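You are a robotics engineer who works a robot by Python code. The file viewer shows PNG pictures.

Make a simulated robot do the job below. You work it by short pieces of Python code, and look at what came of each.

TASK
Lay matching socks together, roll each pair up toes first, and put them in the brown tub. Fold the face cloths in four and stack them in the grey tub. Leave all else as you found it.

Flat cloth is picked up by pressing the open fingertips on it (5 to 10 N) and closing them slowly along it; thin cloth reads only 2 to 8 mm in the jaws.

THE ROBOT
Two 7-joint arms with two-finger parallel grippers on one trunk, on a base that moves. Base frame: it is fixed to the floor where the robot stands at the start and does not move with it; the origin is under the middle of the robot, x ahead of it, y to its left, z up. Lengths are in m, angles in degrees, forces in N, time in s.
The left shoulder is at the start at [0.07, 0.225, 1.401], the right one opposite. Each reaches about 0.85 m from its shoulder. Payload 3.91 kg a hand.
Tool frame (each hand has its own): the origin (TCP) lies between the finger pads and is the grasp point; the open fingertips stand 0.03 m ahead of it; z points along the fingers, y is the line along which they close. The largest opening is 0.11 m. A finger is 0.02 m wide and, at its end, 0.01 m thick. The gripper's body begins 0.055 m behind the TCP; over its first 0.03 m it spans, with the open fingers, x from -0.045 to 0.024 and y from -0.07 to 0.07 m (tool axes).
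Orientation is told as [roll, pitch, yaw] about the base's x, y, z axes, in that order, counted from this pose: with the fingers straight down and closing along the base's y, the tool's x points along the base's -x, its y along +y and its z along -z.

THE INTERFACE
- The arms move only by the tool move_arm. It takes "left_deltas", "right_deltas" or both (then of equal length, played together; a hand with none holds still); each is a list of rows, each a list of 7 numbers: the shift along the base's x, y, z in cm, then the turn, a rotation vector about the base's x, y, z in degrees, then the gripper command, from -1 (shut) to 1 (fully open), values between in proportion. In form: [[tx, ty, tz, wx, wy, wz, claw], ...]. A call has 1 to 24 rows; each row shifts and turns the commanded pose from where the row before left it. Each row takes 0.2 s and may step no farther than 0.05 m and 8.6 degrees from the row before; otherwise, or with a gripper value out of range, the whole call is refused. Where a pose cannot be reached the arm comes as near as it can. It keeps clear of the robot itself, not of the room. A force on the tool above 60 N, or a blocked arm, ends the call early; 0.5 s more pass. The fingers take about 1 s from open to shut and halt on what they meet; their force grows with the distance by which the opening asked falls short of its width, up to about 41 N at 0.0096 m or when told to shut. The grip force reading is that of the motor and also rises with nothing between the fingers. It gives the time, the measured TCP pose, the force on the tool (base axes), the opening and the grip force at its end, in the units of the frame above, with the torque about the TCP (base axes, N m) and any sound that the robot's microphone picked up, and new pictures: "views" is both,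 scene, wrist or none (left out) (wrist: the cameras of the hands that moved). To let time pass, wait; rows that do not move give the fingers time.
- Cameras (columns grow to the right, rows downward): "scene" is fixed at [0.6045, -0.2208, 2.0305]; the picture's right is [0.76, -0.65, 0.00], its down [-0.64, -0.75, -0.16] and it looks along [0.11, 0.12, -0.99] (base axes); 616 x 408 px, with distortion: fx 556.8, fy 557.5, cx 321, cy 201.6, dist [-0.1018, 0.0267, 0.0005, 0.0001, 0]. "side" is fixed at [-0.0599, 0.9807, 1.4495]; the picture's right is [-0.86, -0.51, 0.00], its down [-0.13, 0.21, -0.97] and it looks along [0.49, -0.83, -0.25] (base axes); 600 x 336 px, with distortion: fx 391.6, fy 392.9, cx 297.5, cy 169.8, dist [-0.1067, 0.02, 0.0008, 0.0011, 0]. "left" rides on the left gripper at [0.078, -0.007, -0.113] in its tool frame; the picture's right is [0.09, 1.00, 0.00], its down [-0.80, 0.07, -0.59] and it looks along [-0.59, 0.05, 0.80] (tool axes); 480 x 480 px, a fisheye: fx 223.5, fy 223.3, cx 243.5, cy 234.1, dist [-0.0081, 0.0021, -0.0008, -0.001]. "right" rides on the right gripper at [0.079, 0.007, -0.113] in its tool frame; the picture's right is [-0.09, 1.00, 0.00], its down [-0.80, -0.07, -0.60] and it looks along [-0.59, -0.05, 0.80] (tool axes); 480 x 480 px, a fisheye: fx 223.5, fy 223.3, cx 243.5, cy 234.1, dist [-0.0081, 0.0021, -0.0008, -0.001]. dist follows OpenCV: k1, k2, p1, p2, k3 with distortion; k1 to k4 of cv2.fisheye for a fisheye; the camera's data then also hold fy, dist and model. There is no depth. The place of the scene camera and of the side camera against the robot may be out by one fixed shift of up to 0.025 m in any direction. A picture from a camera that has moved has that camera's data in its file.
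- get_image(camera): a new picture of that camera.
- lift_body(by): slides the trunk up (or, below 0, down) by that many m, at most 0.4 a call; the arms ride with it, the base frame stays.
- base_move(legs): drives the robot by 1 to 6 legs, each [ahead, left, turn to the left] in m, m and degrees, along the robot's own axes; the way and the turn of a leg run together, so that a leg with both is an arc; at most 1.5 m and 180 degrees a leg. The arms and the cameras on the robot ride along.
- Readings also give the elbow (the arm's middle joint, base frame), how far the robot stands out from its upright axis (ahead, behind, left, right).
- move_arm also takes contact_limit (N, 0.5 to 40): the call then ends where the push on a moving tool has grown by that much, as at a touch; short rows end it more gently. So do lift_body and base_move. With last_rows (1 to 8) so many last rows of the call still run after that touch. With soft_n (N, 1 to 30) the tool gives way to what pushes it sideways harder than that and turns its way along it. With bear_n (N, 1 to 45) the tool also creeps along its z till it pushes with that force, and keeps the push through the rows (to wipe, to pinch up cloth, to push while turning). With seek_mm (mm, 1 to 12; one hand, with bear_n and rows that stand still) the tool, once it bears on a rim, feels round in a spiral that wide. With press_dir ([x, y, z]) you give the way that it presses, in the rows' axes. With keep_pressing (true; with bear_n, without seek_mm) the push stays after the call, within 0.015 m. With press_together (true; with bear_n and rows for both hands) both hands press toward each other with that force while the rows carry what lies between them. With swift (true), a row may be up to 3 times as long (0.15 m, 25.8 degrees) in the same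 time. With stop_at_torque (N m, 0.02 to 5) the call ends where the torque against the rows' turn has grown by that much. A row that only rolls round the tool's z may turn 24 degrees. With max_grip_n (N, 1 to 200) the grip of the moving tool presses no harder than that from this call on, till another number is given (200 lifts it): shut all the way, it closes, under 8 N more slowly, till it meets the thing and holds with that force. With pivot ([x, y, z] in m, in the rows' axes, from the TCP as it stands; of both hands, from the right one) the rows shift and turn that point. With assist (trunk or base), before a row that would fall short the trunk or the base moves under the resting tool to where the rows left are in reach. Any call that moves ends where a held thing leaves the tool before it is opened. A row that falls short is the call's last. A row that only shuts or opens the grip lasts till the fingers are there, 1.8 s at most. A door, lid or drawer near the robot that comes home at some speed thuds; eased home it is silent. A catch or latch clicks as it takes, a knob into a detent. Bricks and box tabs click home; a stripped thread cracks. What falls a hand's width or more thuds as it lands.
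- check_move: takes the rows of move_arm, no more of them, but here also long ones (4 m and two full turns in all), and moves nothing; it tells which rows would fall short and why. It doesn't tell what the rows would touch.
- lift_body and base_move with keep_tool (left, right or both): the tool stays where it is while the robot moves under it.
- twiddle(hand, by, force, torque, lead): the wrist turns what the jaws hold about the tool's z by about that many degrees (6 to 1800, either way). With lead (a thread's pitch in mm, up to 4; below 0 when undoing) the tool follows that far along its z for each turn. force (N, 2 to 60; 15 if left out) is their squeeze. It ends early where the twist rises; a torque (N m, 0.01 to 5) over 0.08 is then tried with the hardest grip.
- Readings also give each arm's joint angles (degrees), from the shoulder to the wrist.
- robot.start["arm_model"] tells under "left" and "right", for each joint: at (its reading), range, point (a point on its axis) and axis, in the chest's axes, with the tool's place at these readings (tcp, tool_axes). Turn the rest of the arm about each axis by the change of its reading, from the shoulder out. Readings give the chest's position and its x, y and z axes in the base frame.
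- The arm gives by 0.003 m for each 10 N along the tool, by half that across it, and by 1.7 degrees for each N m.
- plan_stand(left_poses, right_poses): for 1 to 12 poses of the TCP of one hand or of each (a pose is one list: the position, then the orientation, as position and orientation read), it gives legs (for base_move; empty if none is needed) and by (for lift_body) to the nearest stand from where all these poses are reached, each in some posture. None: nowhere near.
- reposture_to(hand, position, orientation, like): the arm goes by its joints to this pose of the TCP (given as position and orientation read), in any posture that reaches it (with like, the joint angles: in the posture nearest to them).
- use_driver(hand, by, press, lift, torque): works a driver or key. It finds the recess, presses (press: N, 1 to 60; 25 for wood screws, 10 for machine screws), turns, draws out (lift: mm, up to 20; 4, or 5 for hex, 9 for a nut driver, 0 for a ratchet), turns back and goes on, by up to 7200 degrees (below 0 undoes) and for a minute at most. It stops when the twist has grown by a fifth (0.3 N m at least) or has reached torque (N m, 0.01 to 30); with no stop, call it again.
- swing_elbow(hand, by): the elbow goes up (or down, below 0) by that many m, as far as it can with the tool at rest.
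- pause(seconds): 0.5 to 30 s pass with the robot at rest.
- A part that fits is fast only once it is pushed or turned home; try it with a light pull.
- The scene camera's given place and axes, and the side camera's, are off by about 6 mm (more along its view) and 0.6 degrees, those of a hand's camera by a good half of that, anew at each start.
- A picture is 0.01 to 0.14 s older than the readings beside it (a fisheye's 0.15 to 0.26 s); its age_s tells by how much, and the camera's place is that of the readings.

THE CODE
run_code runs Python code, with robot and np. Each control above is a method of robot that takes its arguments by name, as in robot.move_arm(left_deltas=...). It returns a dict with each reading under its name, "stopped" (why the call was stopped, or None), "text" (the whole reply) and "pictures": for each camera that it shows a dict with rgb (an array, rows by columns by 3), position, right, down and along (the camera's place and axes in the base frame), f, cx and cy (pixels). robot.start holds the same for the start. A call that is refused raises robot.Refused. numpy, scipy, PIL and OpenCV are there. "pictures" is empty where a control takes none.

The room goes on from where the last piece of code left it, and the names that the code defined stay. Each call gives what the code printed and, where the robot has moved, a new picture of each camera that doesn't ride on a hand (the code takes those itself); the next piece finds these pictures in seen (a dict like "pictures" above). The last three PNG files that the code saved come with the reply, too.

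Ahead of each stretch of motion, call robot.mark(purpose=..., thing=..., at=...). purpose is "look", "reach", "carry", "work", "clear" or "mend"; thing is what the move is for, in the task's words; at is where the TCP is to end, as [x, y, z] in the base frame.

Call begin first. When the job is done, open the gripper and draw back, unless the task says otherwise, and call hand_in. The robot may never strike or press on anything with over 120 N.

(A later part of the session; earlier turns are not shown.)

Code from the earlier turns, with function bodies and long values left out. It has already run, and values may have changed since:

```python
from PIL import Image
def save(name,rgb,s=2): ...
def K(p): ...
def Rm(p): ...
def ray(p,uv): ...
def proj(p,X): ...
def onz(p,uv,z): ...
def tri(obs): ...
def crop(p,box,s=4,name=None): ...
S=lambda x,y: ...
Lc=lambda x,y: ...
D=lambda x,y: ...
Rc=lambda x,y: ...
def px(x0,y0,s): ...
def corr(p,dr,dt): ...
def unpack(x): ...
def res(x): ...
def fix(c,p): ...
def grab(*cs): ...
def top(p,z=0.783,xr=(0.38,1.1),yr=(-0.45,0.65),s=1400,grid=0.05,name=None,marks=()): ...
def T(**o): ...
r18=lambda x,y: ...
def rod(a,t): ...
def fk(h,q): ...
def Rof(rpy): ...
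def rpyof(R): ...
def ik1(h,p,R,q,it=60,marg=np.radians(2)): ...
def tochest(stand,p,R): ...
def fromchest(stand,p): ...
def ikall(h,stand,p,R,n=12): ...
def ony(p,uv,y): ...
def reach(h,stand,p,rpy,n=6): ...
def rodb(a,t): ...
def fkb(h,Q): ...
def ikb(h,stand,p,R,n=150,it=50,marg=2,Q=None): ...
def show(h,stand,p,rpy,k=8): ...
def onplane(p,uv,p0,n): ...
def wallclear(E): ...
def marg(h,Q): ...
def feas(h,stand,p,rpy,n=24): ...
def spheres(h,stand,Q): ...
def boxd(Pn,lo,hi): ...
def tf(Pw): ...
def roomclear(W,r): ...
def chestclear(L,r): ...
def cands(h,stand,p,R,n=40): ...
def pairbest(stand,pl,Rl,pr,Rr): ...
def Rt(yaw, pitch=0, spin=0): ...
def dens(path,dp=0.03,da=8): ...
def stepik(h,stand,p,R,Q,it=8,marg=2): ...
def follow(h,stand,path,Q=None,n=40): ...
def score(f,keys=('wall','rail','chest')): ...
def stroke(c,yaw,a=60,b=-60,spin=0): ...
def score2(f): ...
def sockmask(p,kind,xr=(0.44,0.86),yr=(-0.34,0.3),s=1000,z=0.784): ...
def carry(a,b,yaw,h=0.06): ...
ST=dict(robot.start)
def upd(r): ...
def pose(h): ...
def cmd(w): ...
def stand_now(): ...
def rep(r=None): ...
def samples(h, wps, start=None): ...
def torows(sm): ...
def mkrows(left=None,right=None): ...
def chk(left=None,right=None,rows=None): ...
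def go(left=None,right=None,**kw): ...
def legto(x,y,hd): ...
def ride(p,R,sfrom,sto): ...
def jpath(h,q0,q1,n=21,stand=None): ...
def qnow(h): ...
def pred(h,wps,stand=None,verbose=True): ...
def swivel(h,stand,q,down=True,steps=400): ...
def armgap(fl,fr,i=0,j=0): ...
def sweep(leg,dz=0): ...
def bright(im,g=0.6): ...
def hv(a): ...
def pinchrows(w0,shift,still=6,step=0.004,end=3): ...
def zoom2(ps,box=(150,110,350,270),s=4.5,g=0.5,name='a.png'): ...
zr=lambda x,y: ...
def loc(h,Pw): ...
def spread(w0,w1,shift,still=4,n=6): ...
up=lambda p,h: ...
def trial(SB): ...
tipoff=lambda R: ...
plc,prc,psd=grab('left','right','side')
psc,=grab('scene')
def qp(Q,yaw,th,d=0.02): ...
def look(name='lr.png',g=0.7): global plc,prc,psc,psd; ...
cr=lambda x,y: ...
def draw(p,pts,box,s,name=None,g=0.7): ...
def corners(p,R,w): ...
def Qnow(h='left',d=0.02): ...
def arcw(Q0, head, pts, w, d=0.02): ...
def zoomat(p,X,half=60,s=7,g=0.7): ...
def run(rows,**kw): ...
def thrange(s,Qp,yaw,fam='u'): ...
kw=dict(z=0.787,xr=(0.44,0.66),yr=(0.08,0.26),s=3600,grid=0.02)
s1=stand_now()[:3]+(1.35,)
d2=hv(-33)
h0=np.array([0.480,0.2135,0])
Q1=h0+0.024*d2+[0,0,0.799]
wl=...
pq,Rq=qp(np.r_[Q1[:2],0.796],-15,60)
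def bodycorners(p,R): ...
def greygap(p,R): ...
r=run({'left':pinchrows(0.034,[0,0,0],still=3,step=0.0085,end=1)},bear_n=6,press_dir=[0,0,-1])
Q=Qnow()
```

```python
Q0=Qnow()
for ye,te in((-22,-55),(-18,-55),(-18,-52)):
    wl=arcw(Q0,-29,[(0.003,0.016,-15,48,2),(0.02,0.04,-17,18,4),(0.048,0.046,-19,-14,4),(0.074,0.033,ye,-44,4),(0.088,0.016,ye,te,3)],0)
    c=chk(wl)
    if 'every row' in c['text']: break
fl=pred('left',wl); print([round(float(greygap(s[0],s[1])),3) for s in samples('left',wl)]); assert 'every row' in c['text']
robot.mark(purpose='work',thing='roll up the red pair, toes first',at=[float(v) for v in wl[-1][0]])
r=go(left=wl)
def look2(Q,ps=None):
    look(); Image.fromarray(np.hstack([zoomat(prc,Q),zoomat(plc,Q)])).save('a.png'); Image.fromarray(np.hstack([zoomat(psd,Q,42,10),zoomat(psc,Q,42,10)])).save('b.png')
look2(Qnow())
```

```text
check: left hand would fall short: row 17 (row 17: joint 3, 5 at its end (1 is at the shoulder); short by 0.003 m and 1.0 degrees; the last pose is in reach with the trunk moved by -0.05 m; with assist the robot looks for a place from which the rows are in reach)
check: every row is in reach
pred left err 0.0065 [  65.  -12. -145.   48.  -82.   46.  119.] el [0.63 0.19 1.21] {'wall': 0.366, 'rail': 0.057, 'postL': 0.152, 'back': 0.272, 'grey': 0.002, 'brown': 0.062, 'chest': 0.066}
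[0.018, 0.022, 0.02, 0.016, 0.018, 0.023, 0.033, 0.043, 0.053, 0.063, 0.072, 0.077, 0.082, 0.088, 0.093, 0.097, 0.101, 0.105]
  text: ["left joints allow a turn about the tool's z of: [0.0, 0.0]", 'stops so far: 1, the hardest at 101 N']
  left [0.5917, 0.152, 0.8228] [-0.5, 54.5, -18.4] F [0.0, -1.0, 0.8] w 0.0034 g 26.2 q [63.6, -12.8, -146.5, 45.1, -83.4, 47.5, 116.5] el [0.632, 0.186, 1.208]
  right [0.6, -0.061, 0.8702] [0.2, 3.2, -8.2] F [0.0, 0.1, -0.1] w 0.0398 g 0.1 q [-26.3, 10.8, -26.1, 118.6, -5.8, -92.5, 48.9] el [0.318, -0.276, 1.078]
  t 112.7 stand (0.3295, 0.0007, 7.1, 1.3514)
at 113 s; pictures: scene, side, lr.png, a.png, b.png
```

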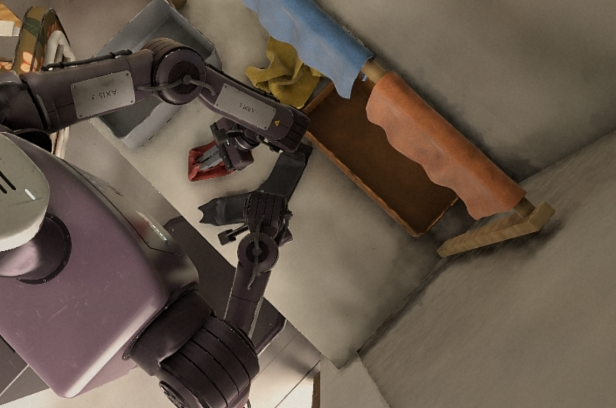

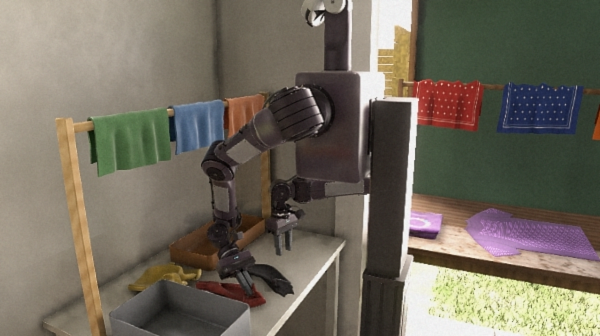

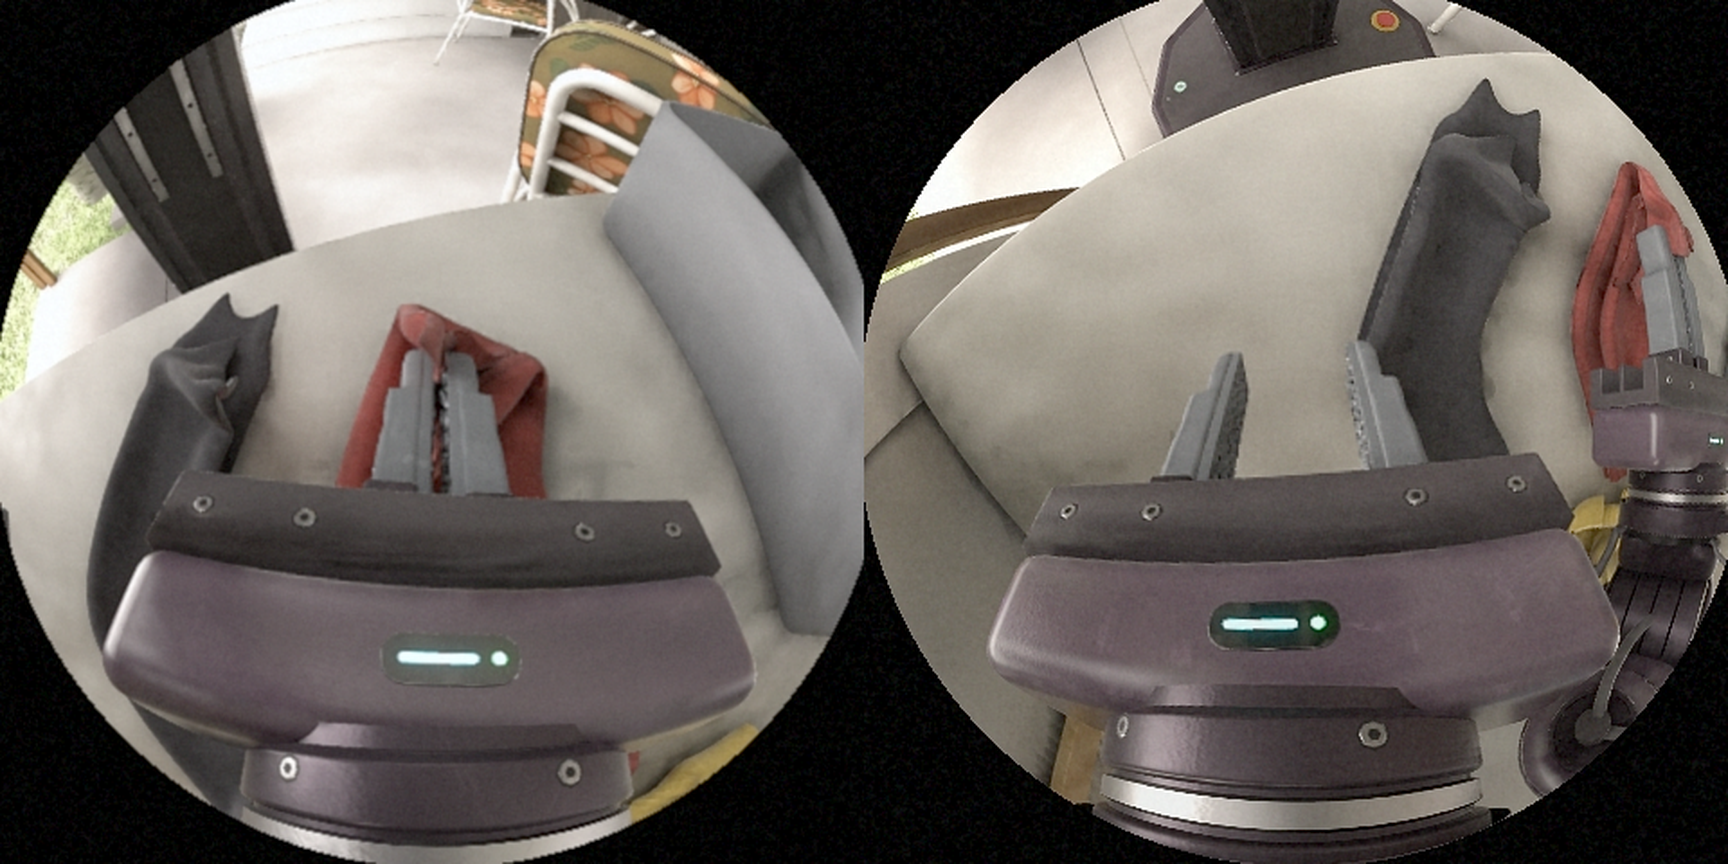

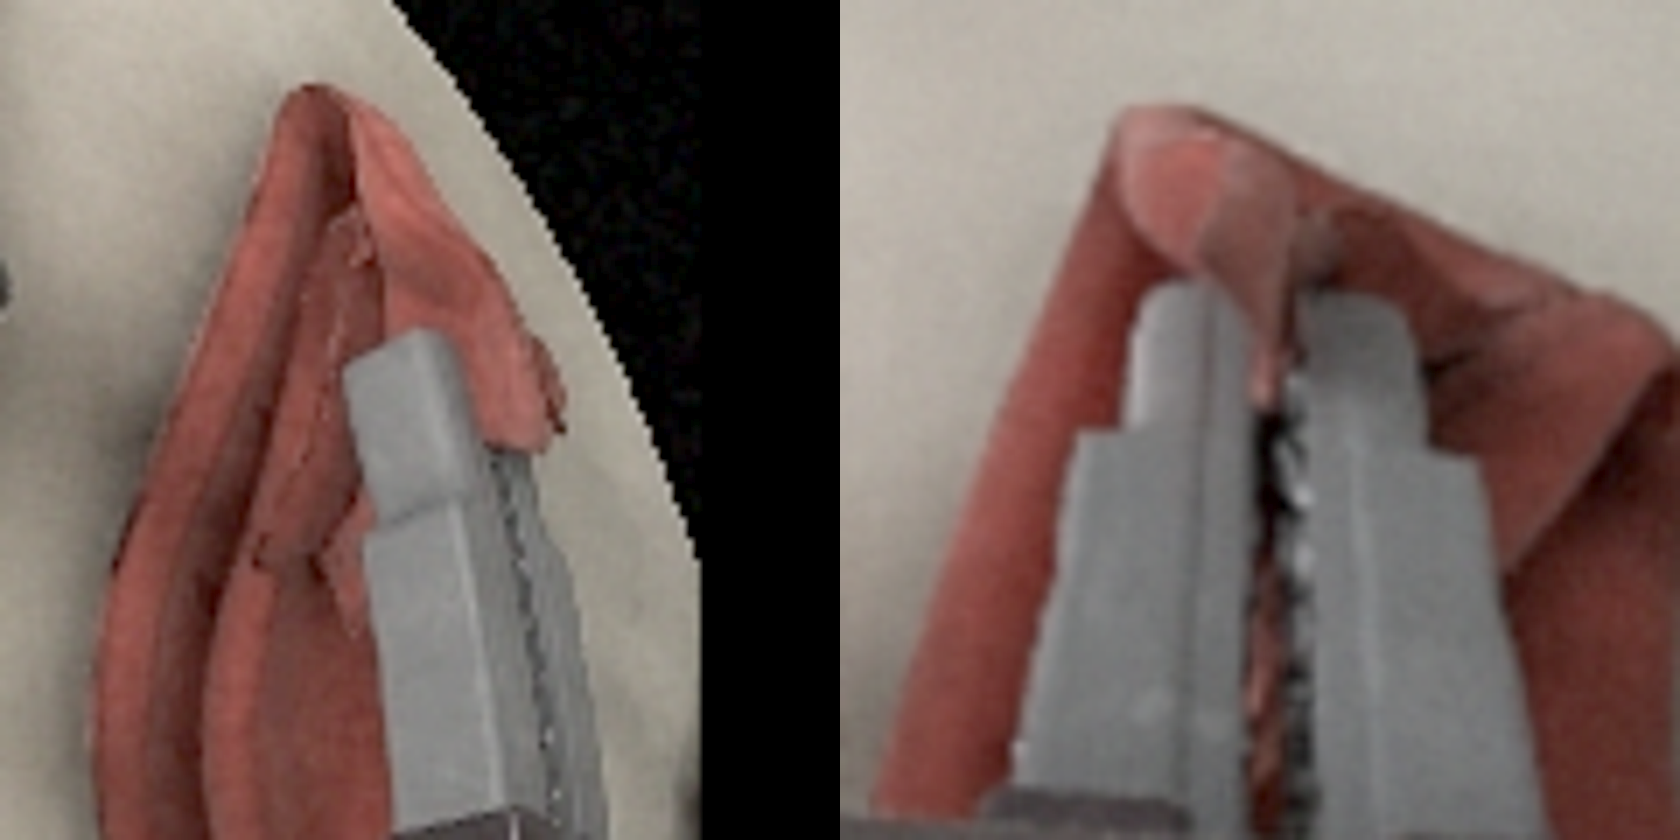

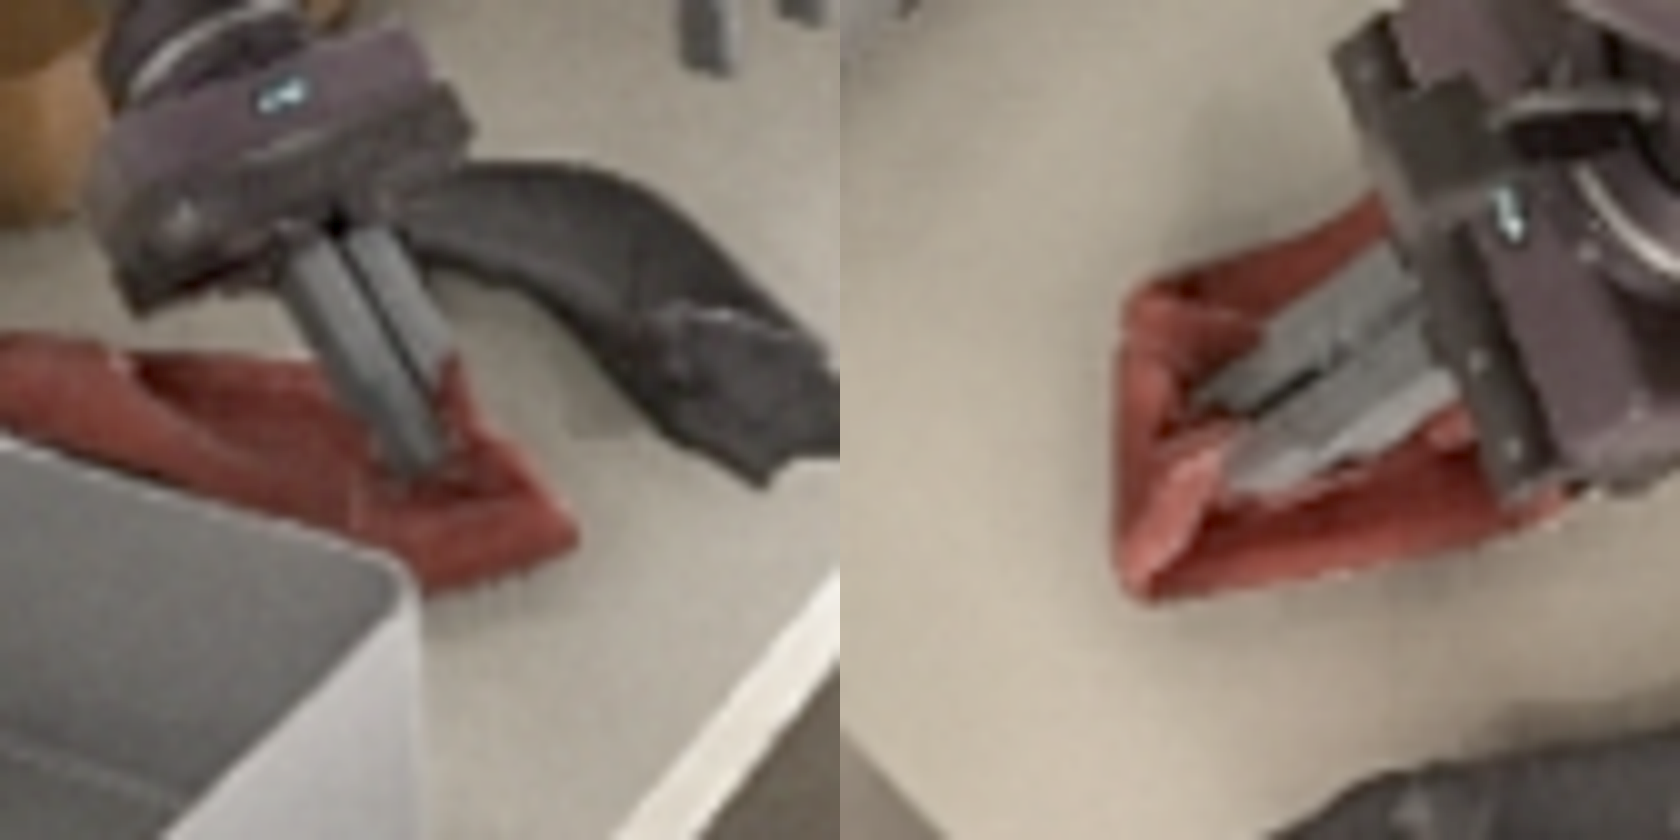

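```python
kw=dict(z=0.792,xr=(0.48,0.70),yr=(0.06,0.24),s=3600,grid=0.02)
Image.fromarray(bright(np.hstack([top(plc,**kw),top(psc,**kw)]),0.7)).save('a.png')
def unz(p,X,half,s): 
    u,v=proj(p,X)[0]; return px(int(u-half),int(v-half),s)
Q=Qnow(); zR,zL,zS,zD=unz(prc,Q,60,7),unz(plc,Q,60,7),unz(psc,Q,42,10),unz(psd,Q,42,10)
print('right corner',tri([(prc,zR(315,85)),(plc,zL(1145-840,105)),(psc,zS(1140-840,600)),(psd,zD(578,540))]))
print('left corner',tri([(plc,zL(1660-840,335)),(psc,zS(1135-840,295))]))
```

```text
right corner (array([0.5255, 0.1547, 0.7904]), [array([ 0.2, -0.6]), array([-1.9,  3.5]), array([-1.2, -0.4]), array([ 0. , -0.3])])
left corner (array([0.5708, 0.2063, 0.7997]), [array([ 0.8, -0. ]), array([0.1, 0.2])])
at 113 s; pictures: a.png
```

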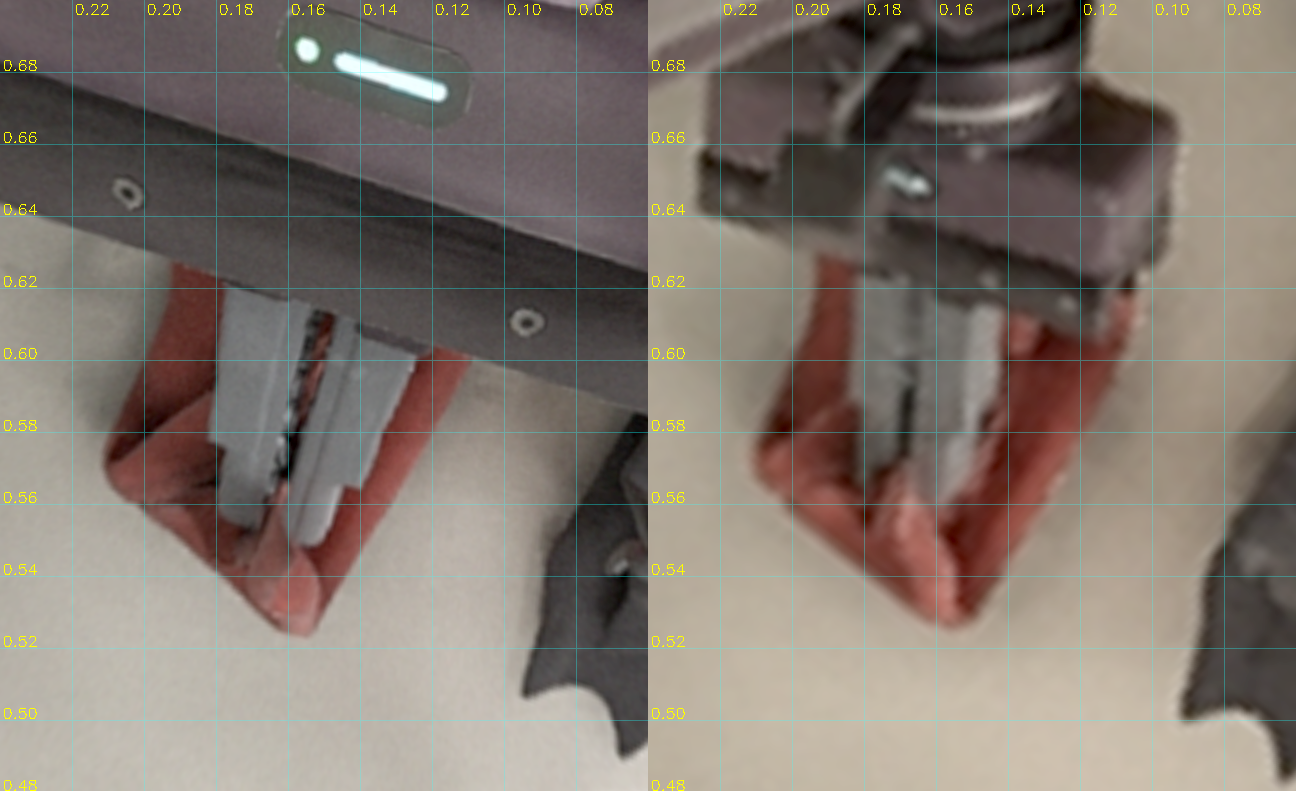

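```python
def handpts(p,R,w):
    pts=[[x,y,z] for x in np.linspace(-0.045,0.024,4) for y in np.linspace(-0.07,0.07,8) for z in(-0.055,-0.07,-0.085,-0.11)]
    pts+=[[x,s*(w/2+t),z] for x in(-0.01,0.01) for s in(-1,1) for t in(0,0.012) for z in np.linspace(-0.05,0.03,9)]
    pts+=[[0.078+x,y,-0.113+z] for x in(-0.018,0.022) for y in(-0.025,0.025) for z in(-0.025,0.012)]+[[0.05,0,-0.125]]
    pts+=[[0.042*np.cos(a),0.042*np.sin(a),z] for a in np.arange(8)*np.pi/4 for z in(-0.12,-0.15,-0.19)]
    return p+np.array(pts)@R.T
def handgap(a,b): 
    A,B=handpts(*a),handpts(*b); return float(np.linalg.norm(A[:,None]-B[None],axis=-1).min())
Qg=np.array([0.553,0.174,0.7945]); Lp=pose('left')+(0.004,)
for th,yaw in((15,-30),(22,-30),(30,-30),(22,-36)):
    wr=[(*qp([0.53,0.07,0.86],-18,10),0.07,5),(*qp(Qg+[-0.02,0.005,0.045],yaw,th),0.09,4),(*qp(Qg,yaw,th),0.09,3)]
    fr=pred('right',wr); fl=pred('left',[(None,None,None,12)],verbose=False)
    print(th,yaw,'arm gap',armgap(fl,fr).min().round(3),'hand gap',round(min(handgap(Lp,s) for s in samples('right',wr)),3),'grey',round(float(greygap(*qp(Qg,yaw,th))),3)); chk(right=wr)
    f=follow('right',stand_now(),[qp(Qg,yaw,th),qp(Qg+[0.03,-0.02,0.05],-25,-15),qp(Qg+[0.06,-0.03,0.02],-20,-45)],Q=fr['Q'][-1]); print('   stroke',f['err'],np.degrees(f['Q'][-1]).round(),{k:float(round(v[0],3)) for k,v in f['rc'].items() if k in('wall','rail','chest')})
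```

```text
pred right err 0.0000 [ 13.  -6. -85.  74.   8. -90. 113.] el [ 0.49 -0.15  1.06] {'wall': 0.025, 'rail': 0.186, 'postL': 0.319, 'back': 0.416, 'grey': 0.042, 'brown': 0.171, 'chest': -0.001}
15 -30 arm gap 0.019 hand gap 0.024 grey 0.044
check: every row is in reach
   stroke [0.0505] [[  12.  -21.  -32.   56.   73. -113.  -12.]] {'wall': 0.139, 'rail': 0.152, 'chest': -0.049}
pred right err 0.0000 [ 17.  -9. -92.  70.   9. -92. 119.] el [ 0.5  -0.14  1.07] {'wall': 0.025, 'rail': 0.186, 'postL': 0.32, 'back': 0.416, 'grey': 0.035, 'brown': 0.171, 'chest': -0.012}
22 -30 arm gap 0.024 hand gap 0.024 grey 0.037
check: right hand would fall short: row 9 (row 9: the arm would meet the robot's body; short by 0.013 m and 2.0 degrees; no clear posture reaches the last pose from here; it does with the base 0.071 m ahead and 0.071 to the left; it does with the tool turned by [8.0, 13.0, 0.0] degrees about the base axes; with assist the robot looks for a place from which the rows are in reach)
   stroke [0.0505] [[  12.  -21.  -32.   56.   73. -113.  -12.]] {'wall': 0.138, 'rail': 0.152, 'chest': -0.049}
pred right err 0.0000 [  20.  -13. -100.   65.    9.  -96.  124.] el [ 0.51 -0.11  1.08] {'wall': 0.025, 'rail': 0.186, 'postL': 0.322, 'back': 0.416, 'grey': 0.03, 'brown': 0.171, 'chest': -0.027}
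30 -30 arm gap 0.029 hand gap 0.024 grey 0.026
check: right hand would fall short: row 9 (row 9: the arm would meet the robot's body; short by 0.025 m and 5.0 degrees; no clear posture reaches the last pose from here; it does with the base 0.071 m ahead and 0.071 to the left; it does with the tool turned by [13.0, 5.0, 5.0] degrees about the base axes; with assist the robot looks for a place from which the rows are in reach)
   stroke [0.0505] [[  12.  -21.  -32.   56.   73. -113.  -12.]] {'wall': 0.137, 'rail': 0.152, 'chest': -0.049}
pred right err 0.0000 [ 16. -10. -91.  68.  11. -94. 121.] el [ 0.5  -0.13  1.07] {'wall': 0.025, 'rail': 0.186, 'postL': 0.317, 'back': 0.416, 'grey': 0.023, 'brown': 0.171, 'chest': -0.017}
22 -36 arm gap 0.024 hand gap 0.023 grey 0.037
check: right hand would fall short: row 9 (row 9: the arm would meet the robot's body; short by 0.018 m and 3.0 degrees; no clear posture reaches the last pose from here; it does with the base 0.071 m ahead and 0.071 to the left; it does with the tool turned by [9.0, 12.0, 0.0] degrees about the base axes; with assist the robot looks for a place from which the rows are in reach)
   stroke [0.0505] [[  12.  -21.  -32.   56.   73. -113.  -12.]] {'wall': 0.14, 'rail': 0.152, 'chest': -0.049}
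at 113 s; pictures: scene, side
```

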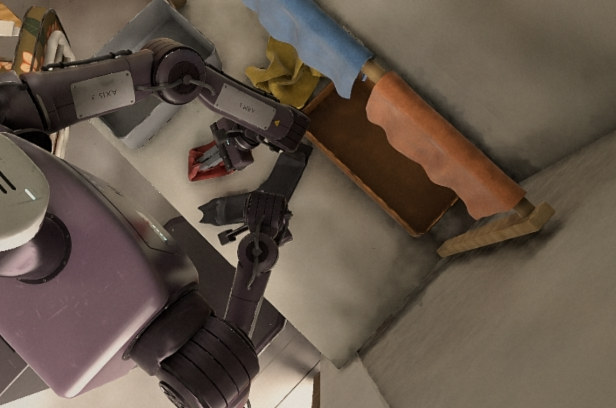

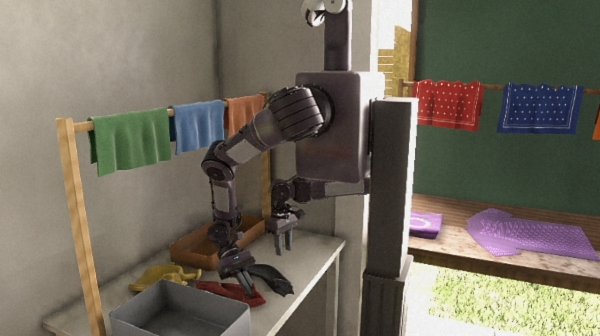

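```python
wr=[(*qp([0.56,0.03,0.835],-18,-5),0.06,3),(*qp([0.525,0.125,0.84],-28,2),0.08,4),(*qp(Qg+[-0.016,0.006,0.04],-32,13),0.088,3),(*qp(Qg,-32,14),0.088,3)]
fr=pred('right',wr); fl=pred('left',[(None,None,None,13)],verbose=False)
print(roomclear(fr['W'][:,0],fr['r'])['wall'].round(3)); print(armgap(fl,fr).round(3)); print([round(handgap(Lp,s),3) for s in samples('right',wr)]); c=chk(right=wr)
draw(plc,corners(*qp(Qg,-32,14),0.088),(150,120,340,260),6,'a.png')
```

```text
pred right err 0.0000 [ 12.  -7. -84.  74.  14. -89. 108.] el [ 0.48 -0.15  1.06] {'wall': 0.087, 'rail': 0.186, 'postL': 0.318, 'back': 0.416, 'grey': 0.041, 'brown': 0.171, 'chest': -0.002}
[0.107 0.104 0.101 0.098 0.096 0.095 0.096 0.087 0.087 0.097 0.113 0.127 0.135 0.145 0.145 0.145 0.146]
[0.064 0.055 0.044 0.034 0.026 0.014 0.015 0.01  0.013 0.032 0.039 0.043 0.033 0.018]
[0.061, 0.036, 0.01, 0.016, 0.013, 0.008, 0.01, 0.018, 0.018, 0.023, 0.039, 0.032, 0.03, 0.028]
check: every row is in reach
at 113 s; pictures: scene, side, a.png
```

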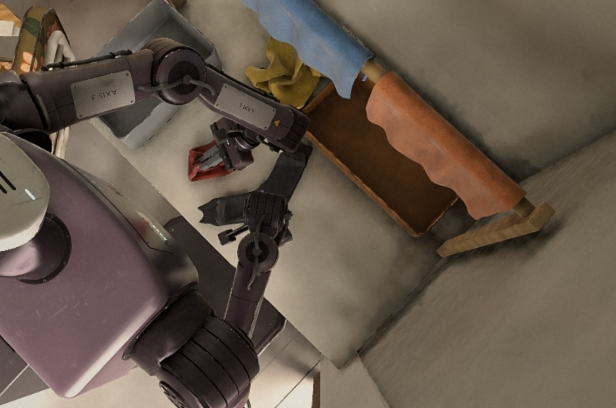

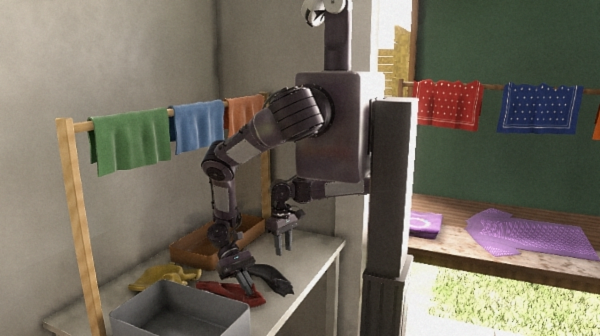

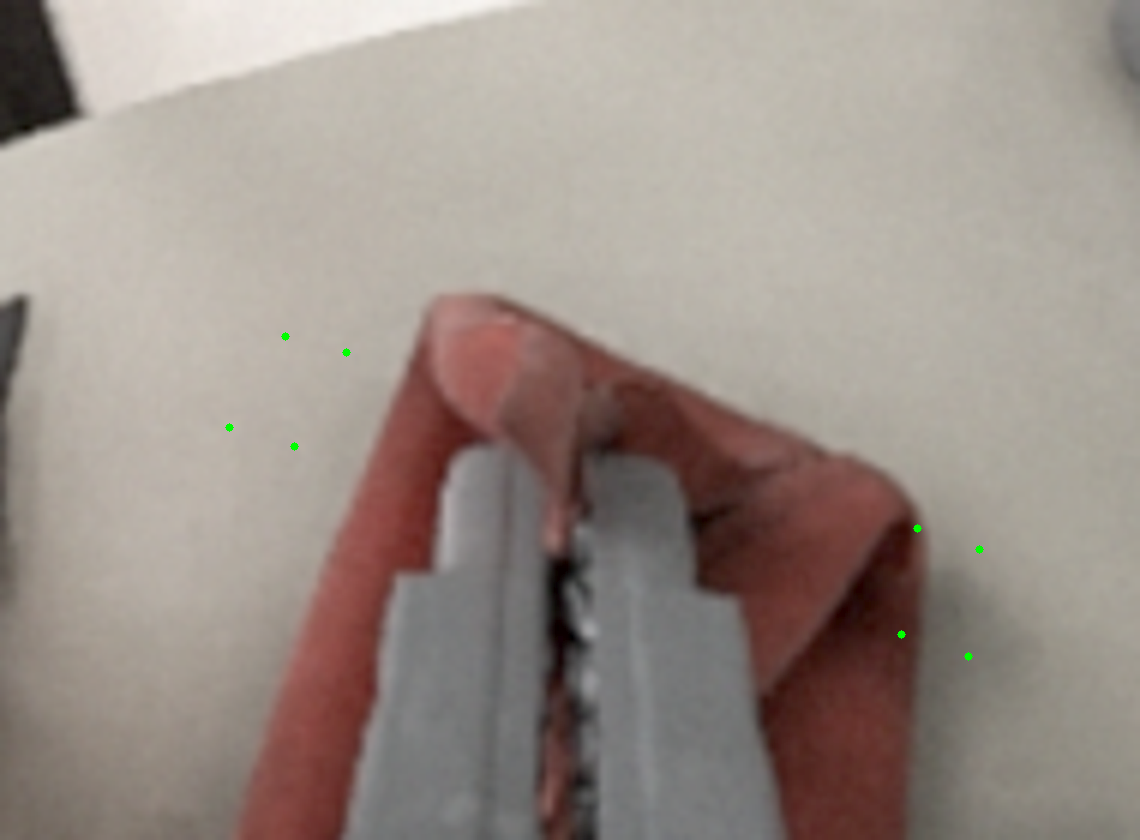

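```python
Qg=np.array([0.5535,0.177,0.7945])
wr=[(*qp([0.53,-0.005,0.84],-18,-6),0.06,3),(*qp([0.492,0.11,0.84],-28,-3),0.08,4),(*qp([0.505,0.175,0.84],-33,5),0.088,2),(*qp(Qg+[-0.014,0.008,0.035],-35,12),0.088,2),(*qp(Qg,-35,13),0.088,3)]
fr=pred('right',wr); fl=pred('left',[(None,None,None,14)],verbose=False)
print(roomclear(fr['W'][:,0],fr['r'])['wall'].min()); print(armgap(fl,fr).round(3)); hg=[round(handgap(Lp,s),3) for s in samples('right',wr)]; print(hg,[round(float(greygap(s[0],s[1])),3) for s in samples('right',wr)][-6:]); c=chk(right=wr)
assert 'every row' in c['text'] and min(hg)>0.018
robot.mark(purpose='reach',thing='fold of the red pair',at=[float(v) for v in wr[-1][0]])
r=go(right=wr)
look2(Qg)
```

```text
pred right err 0.0000 [ 11.  -7. -83.  73.  14. -89. 110.] el [ 0.48 -0.15  1.06] {'wall': 0.075, 'rail': 0.186, 'postL': 0.315, 'back': 0.416, 'grey': 0.035, 'brown': 0.171, 'chest': -0.005}
0.07468830762217107
[0.064 0.057 0.051 0.047 0.045 0.045 0.042 0.044 0.047 0.048 0.056 0.064 0.04  0.032 0.019]
[0.061, 0.048, 0.039, 0.036, 0.032, 0.032, 0.028, 0.038, 0.038, 0.046, 0.039, 0.036, 0.031, 0.029, 0.028] [0.059, 0.05, 0.042, 0.042, 0.045, 0.044]
check: right hand would fall short: row 11 (row 11: the arm would meet the robot's body; short by 0.012 m and 2.0 degrees; the last pose is in reach with the trunk moved by -0.05 m; with assist the robot looks for a place from which the rows are in reach)
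Traceback (most recent call last):
  File "code64", line 6, in <module>
    assert 'every row' in c['text'] and min(hg)>0.018
           ^^^^^^^^^^^^^^^^^^^^^^^^^^^^^^^^^^^^^^^^^^
AssertionError
at 113 s; pictures: scene, side
```

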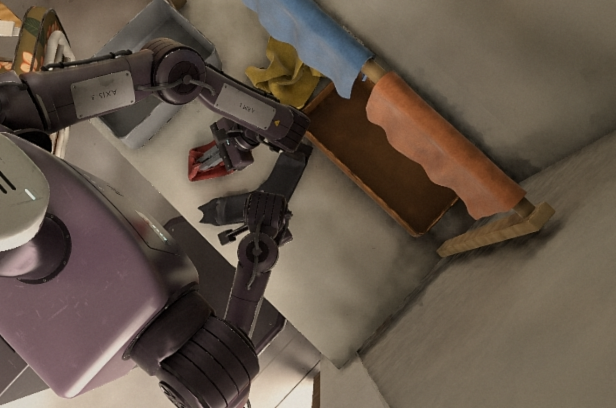

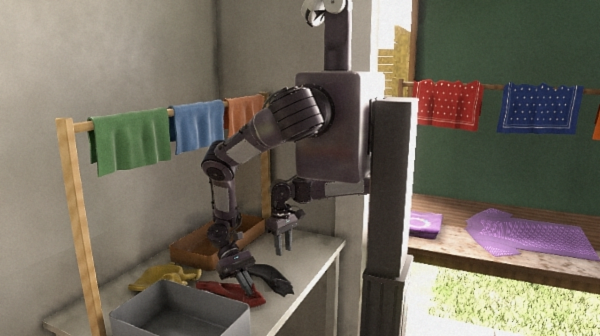

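```python
for th,yw,xb in((10,-33,0.50),(8,-33,0.50),(8,-30,0.505),(5,-30,0.505)):
    wr=[(*qp([0.53,-0.005,0.84],-18,-6),0.06,3),(*qp([xb-0.005,0.10,0.84],-28,-4),0.08,4),(*qp([xb+0.012,0.165,0.835],yw,1),0.088,2),(*qp(Qg+[-0.014,0.004,0.03],yw,th-2),0.088,2),(*qp(Qg,yw,th),0.088,3)]
    hg=[round(handgap(Lp,s),3) for s in samples('right',wr)]; print(th,yw,min(hg),hg[-1]); c=chk(right=wr)
    if 'every row' in c['text'] and min(hg)>0.018: break
fr=pred('right',wr); assert 'every row' in c['text'] and min(hg)>0.018 and fr['rc']['wall'][0]>0.05
robot.mark(purpose='reach',thing='fold of the red pair',at=[float(v) for v in wr[-1][0]])
r=go(right=wr)
look2(Qg)
```

```text
10 -33 0.025 0.026
check: every row is in reach
pred right err 0.0000 [  9.  -6. -79.  75.  13. -88. 106.] el [ 0.47 -0.15  1.06] {'wall': 0.077, 'rail': 0.186, 'postL': 0.315, 'back': 0.416, 'grey': 0.043, 'brown': 0.171, 'chest': -0.001}
  text: ["right joints allow a turn about the tool's z of: [0.0, -40.0]", 'stops so far: 1, the hardest at 101 N']
  left [0.5915, 0.1522, 0.8232] [-0.6, 54.5, -18.5] F [-0.8, -0.1, 0.5] w 0.0034 g 26.0 q [64.0, -12.4, -145.7, 46.0, -83.5, 46.8, 117.0] el [0.633, 0.188, 1.208]
  right [0.5508, 0.1798, 0.8143] [-0.4, -10.2, -33.2] F [0.0, 1.0, -0.2] w 0.0881 g 0.0 q [10.3, -6.6, -78.8, 75.1, 6.4, -88.8, 112.0] el [0.476, -0.154, 1.06]
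  t 116.4 stand (0.3295, 0.0007, 7.1, 1.3503)
at 116 s; pictures: scene, side, lr.png, a.png, b.png
```

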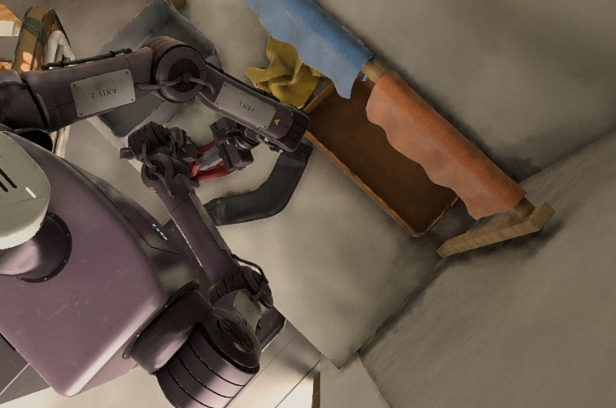

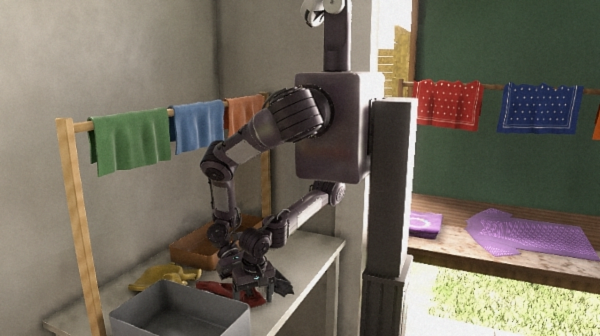

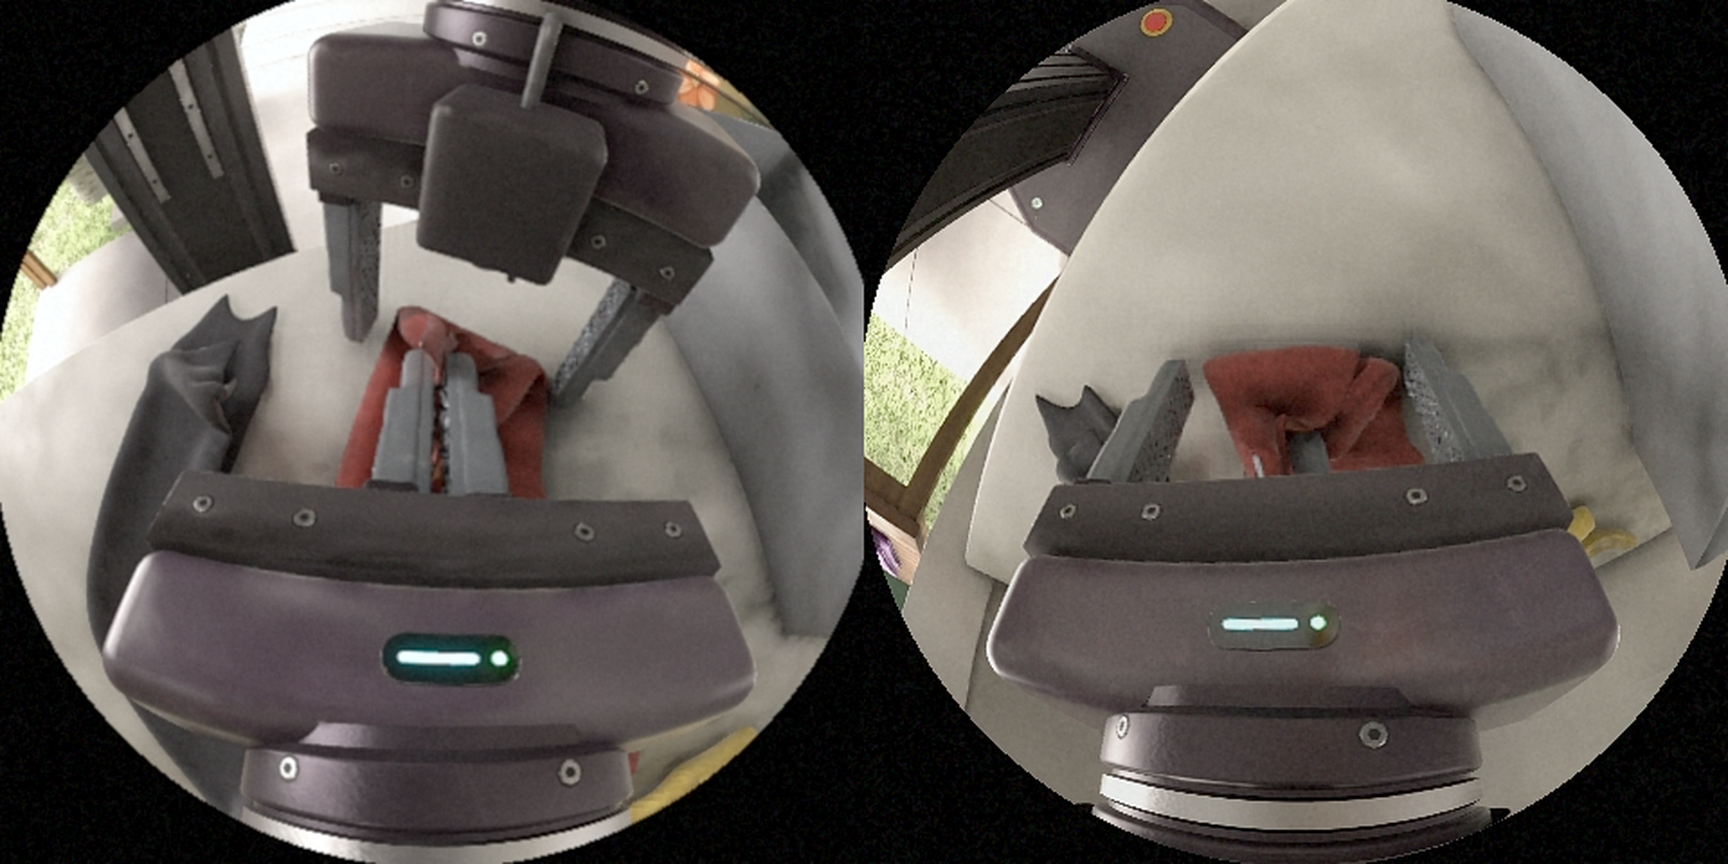

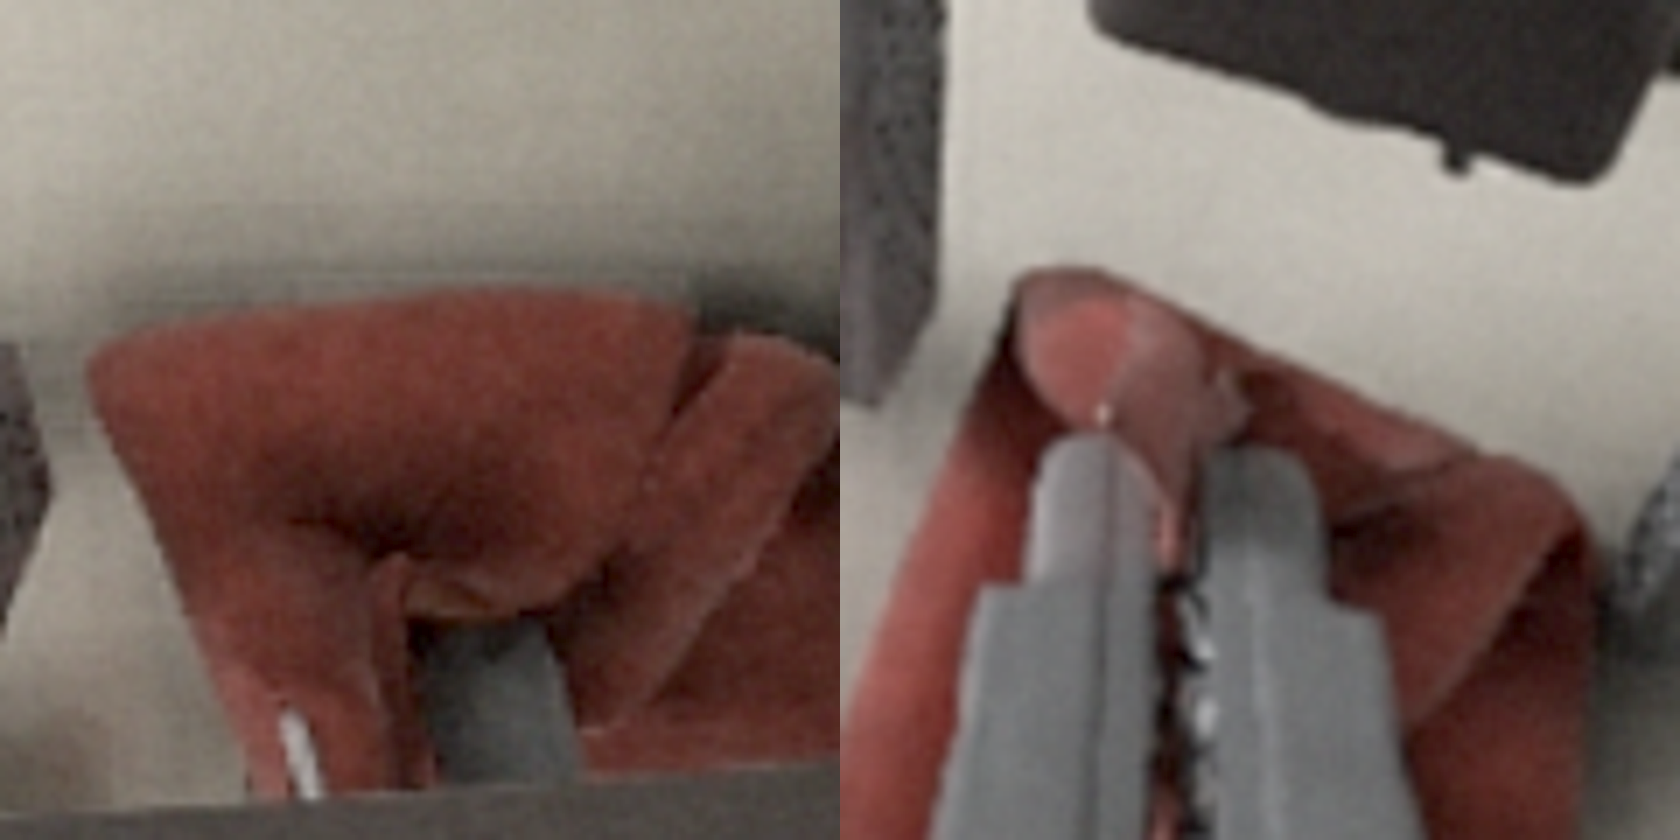

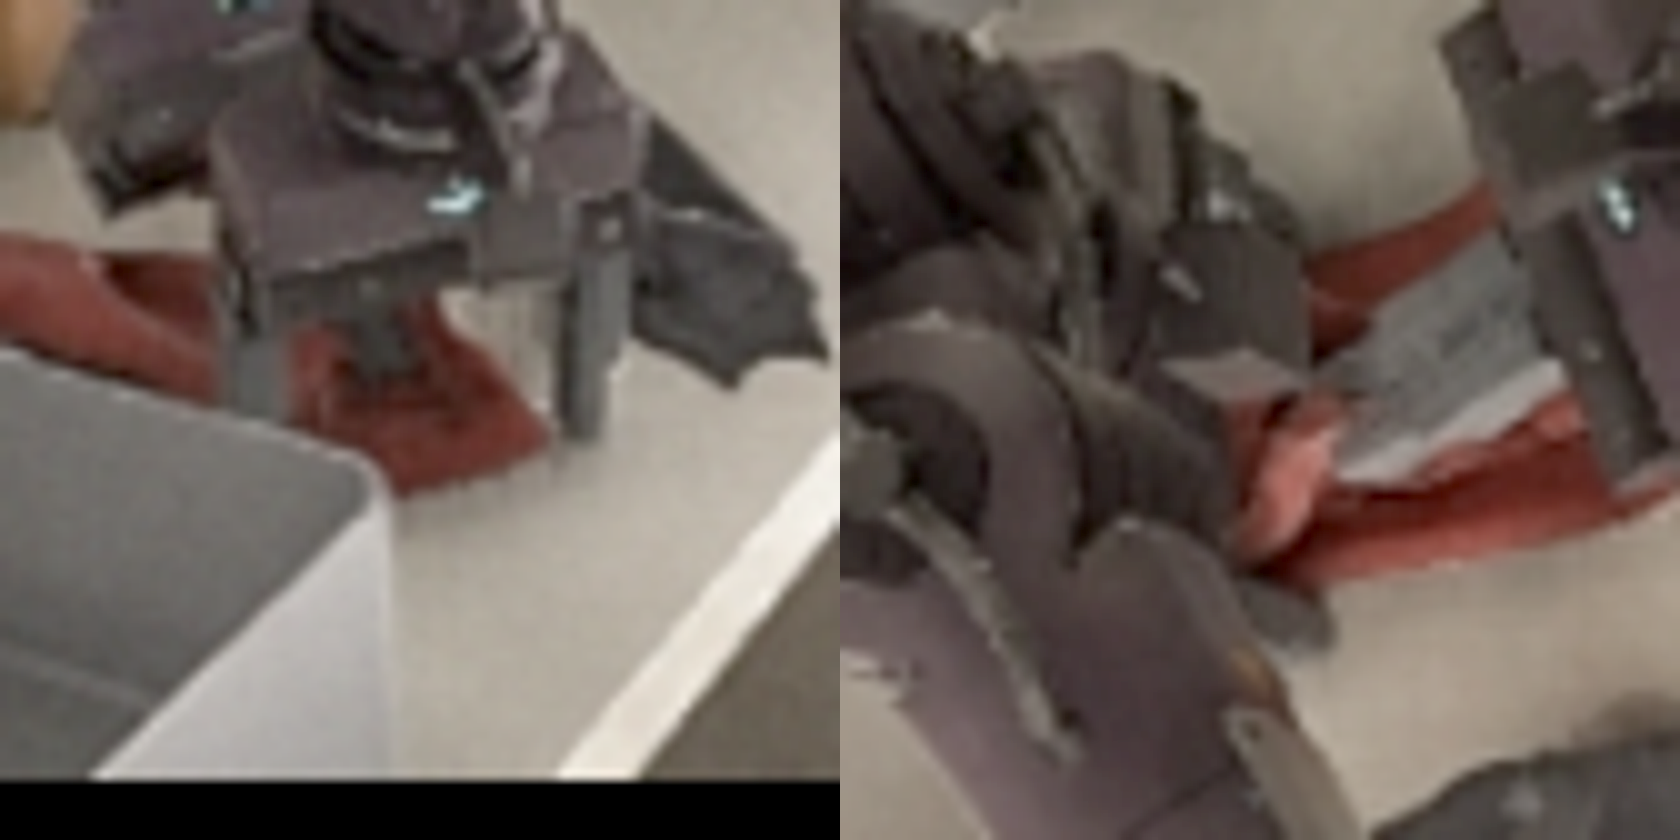

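```python
p,R=pose('right')
r=go(right=[(p+[0,0,-0.001],None,0.07,1),(None,None,0.04,2)])
look2(Qg)
```

```text
text: ["right joints allow a turn about the tool's z of: [0.0, -30.0]", 'stops so far: 1, the hardest at 101 N']
  left [0.5913, 0.1521, 0.8233] [-0.6, 54.5, -18.5] F [-0.9, -0.1, 0.6] w 0.0034 g 26.1 q [64.0, -12.4, -145.8, 46.0, -83.5, 46.9, 117.0] el [0.633, 0.188, 1.208]
  right [0.5499, 0.1798, 0.8135] [0.0, -10.2, -33.2] F [0.6, 0.7, -0.4] w 0.0401 g 0.2 q [10.3, -6.4, -79.1, 75.2, 6.7, -88.4, 112.1] el [0.476, -0.155, 1.06]
  t 117.6 stand (0.3295, 0.0007, 7.1, 1.3503)
at 118 s; pictures: scene, side, lr.png, a.png, b.png
```

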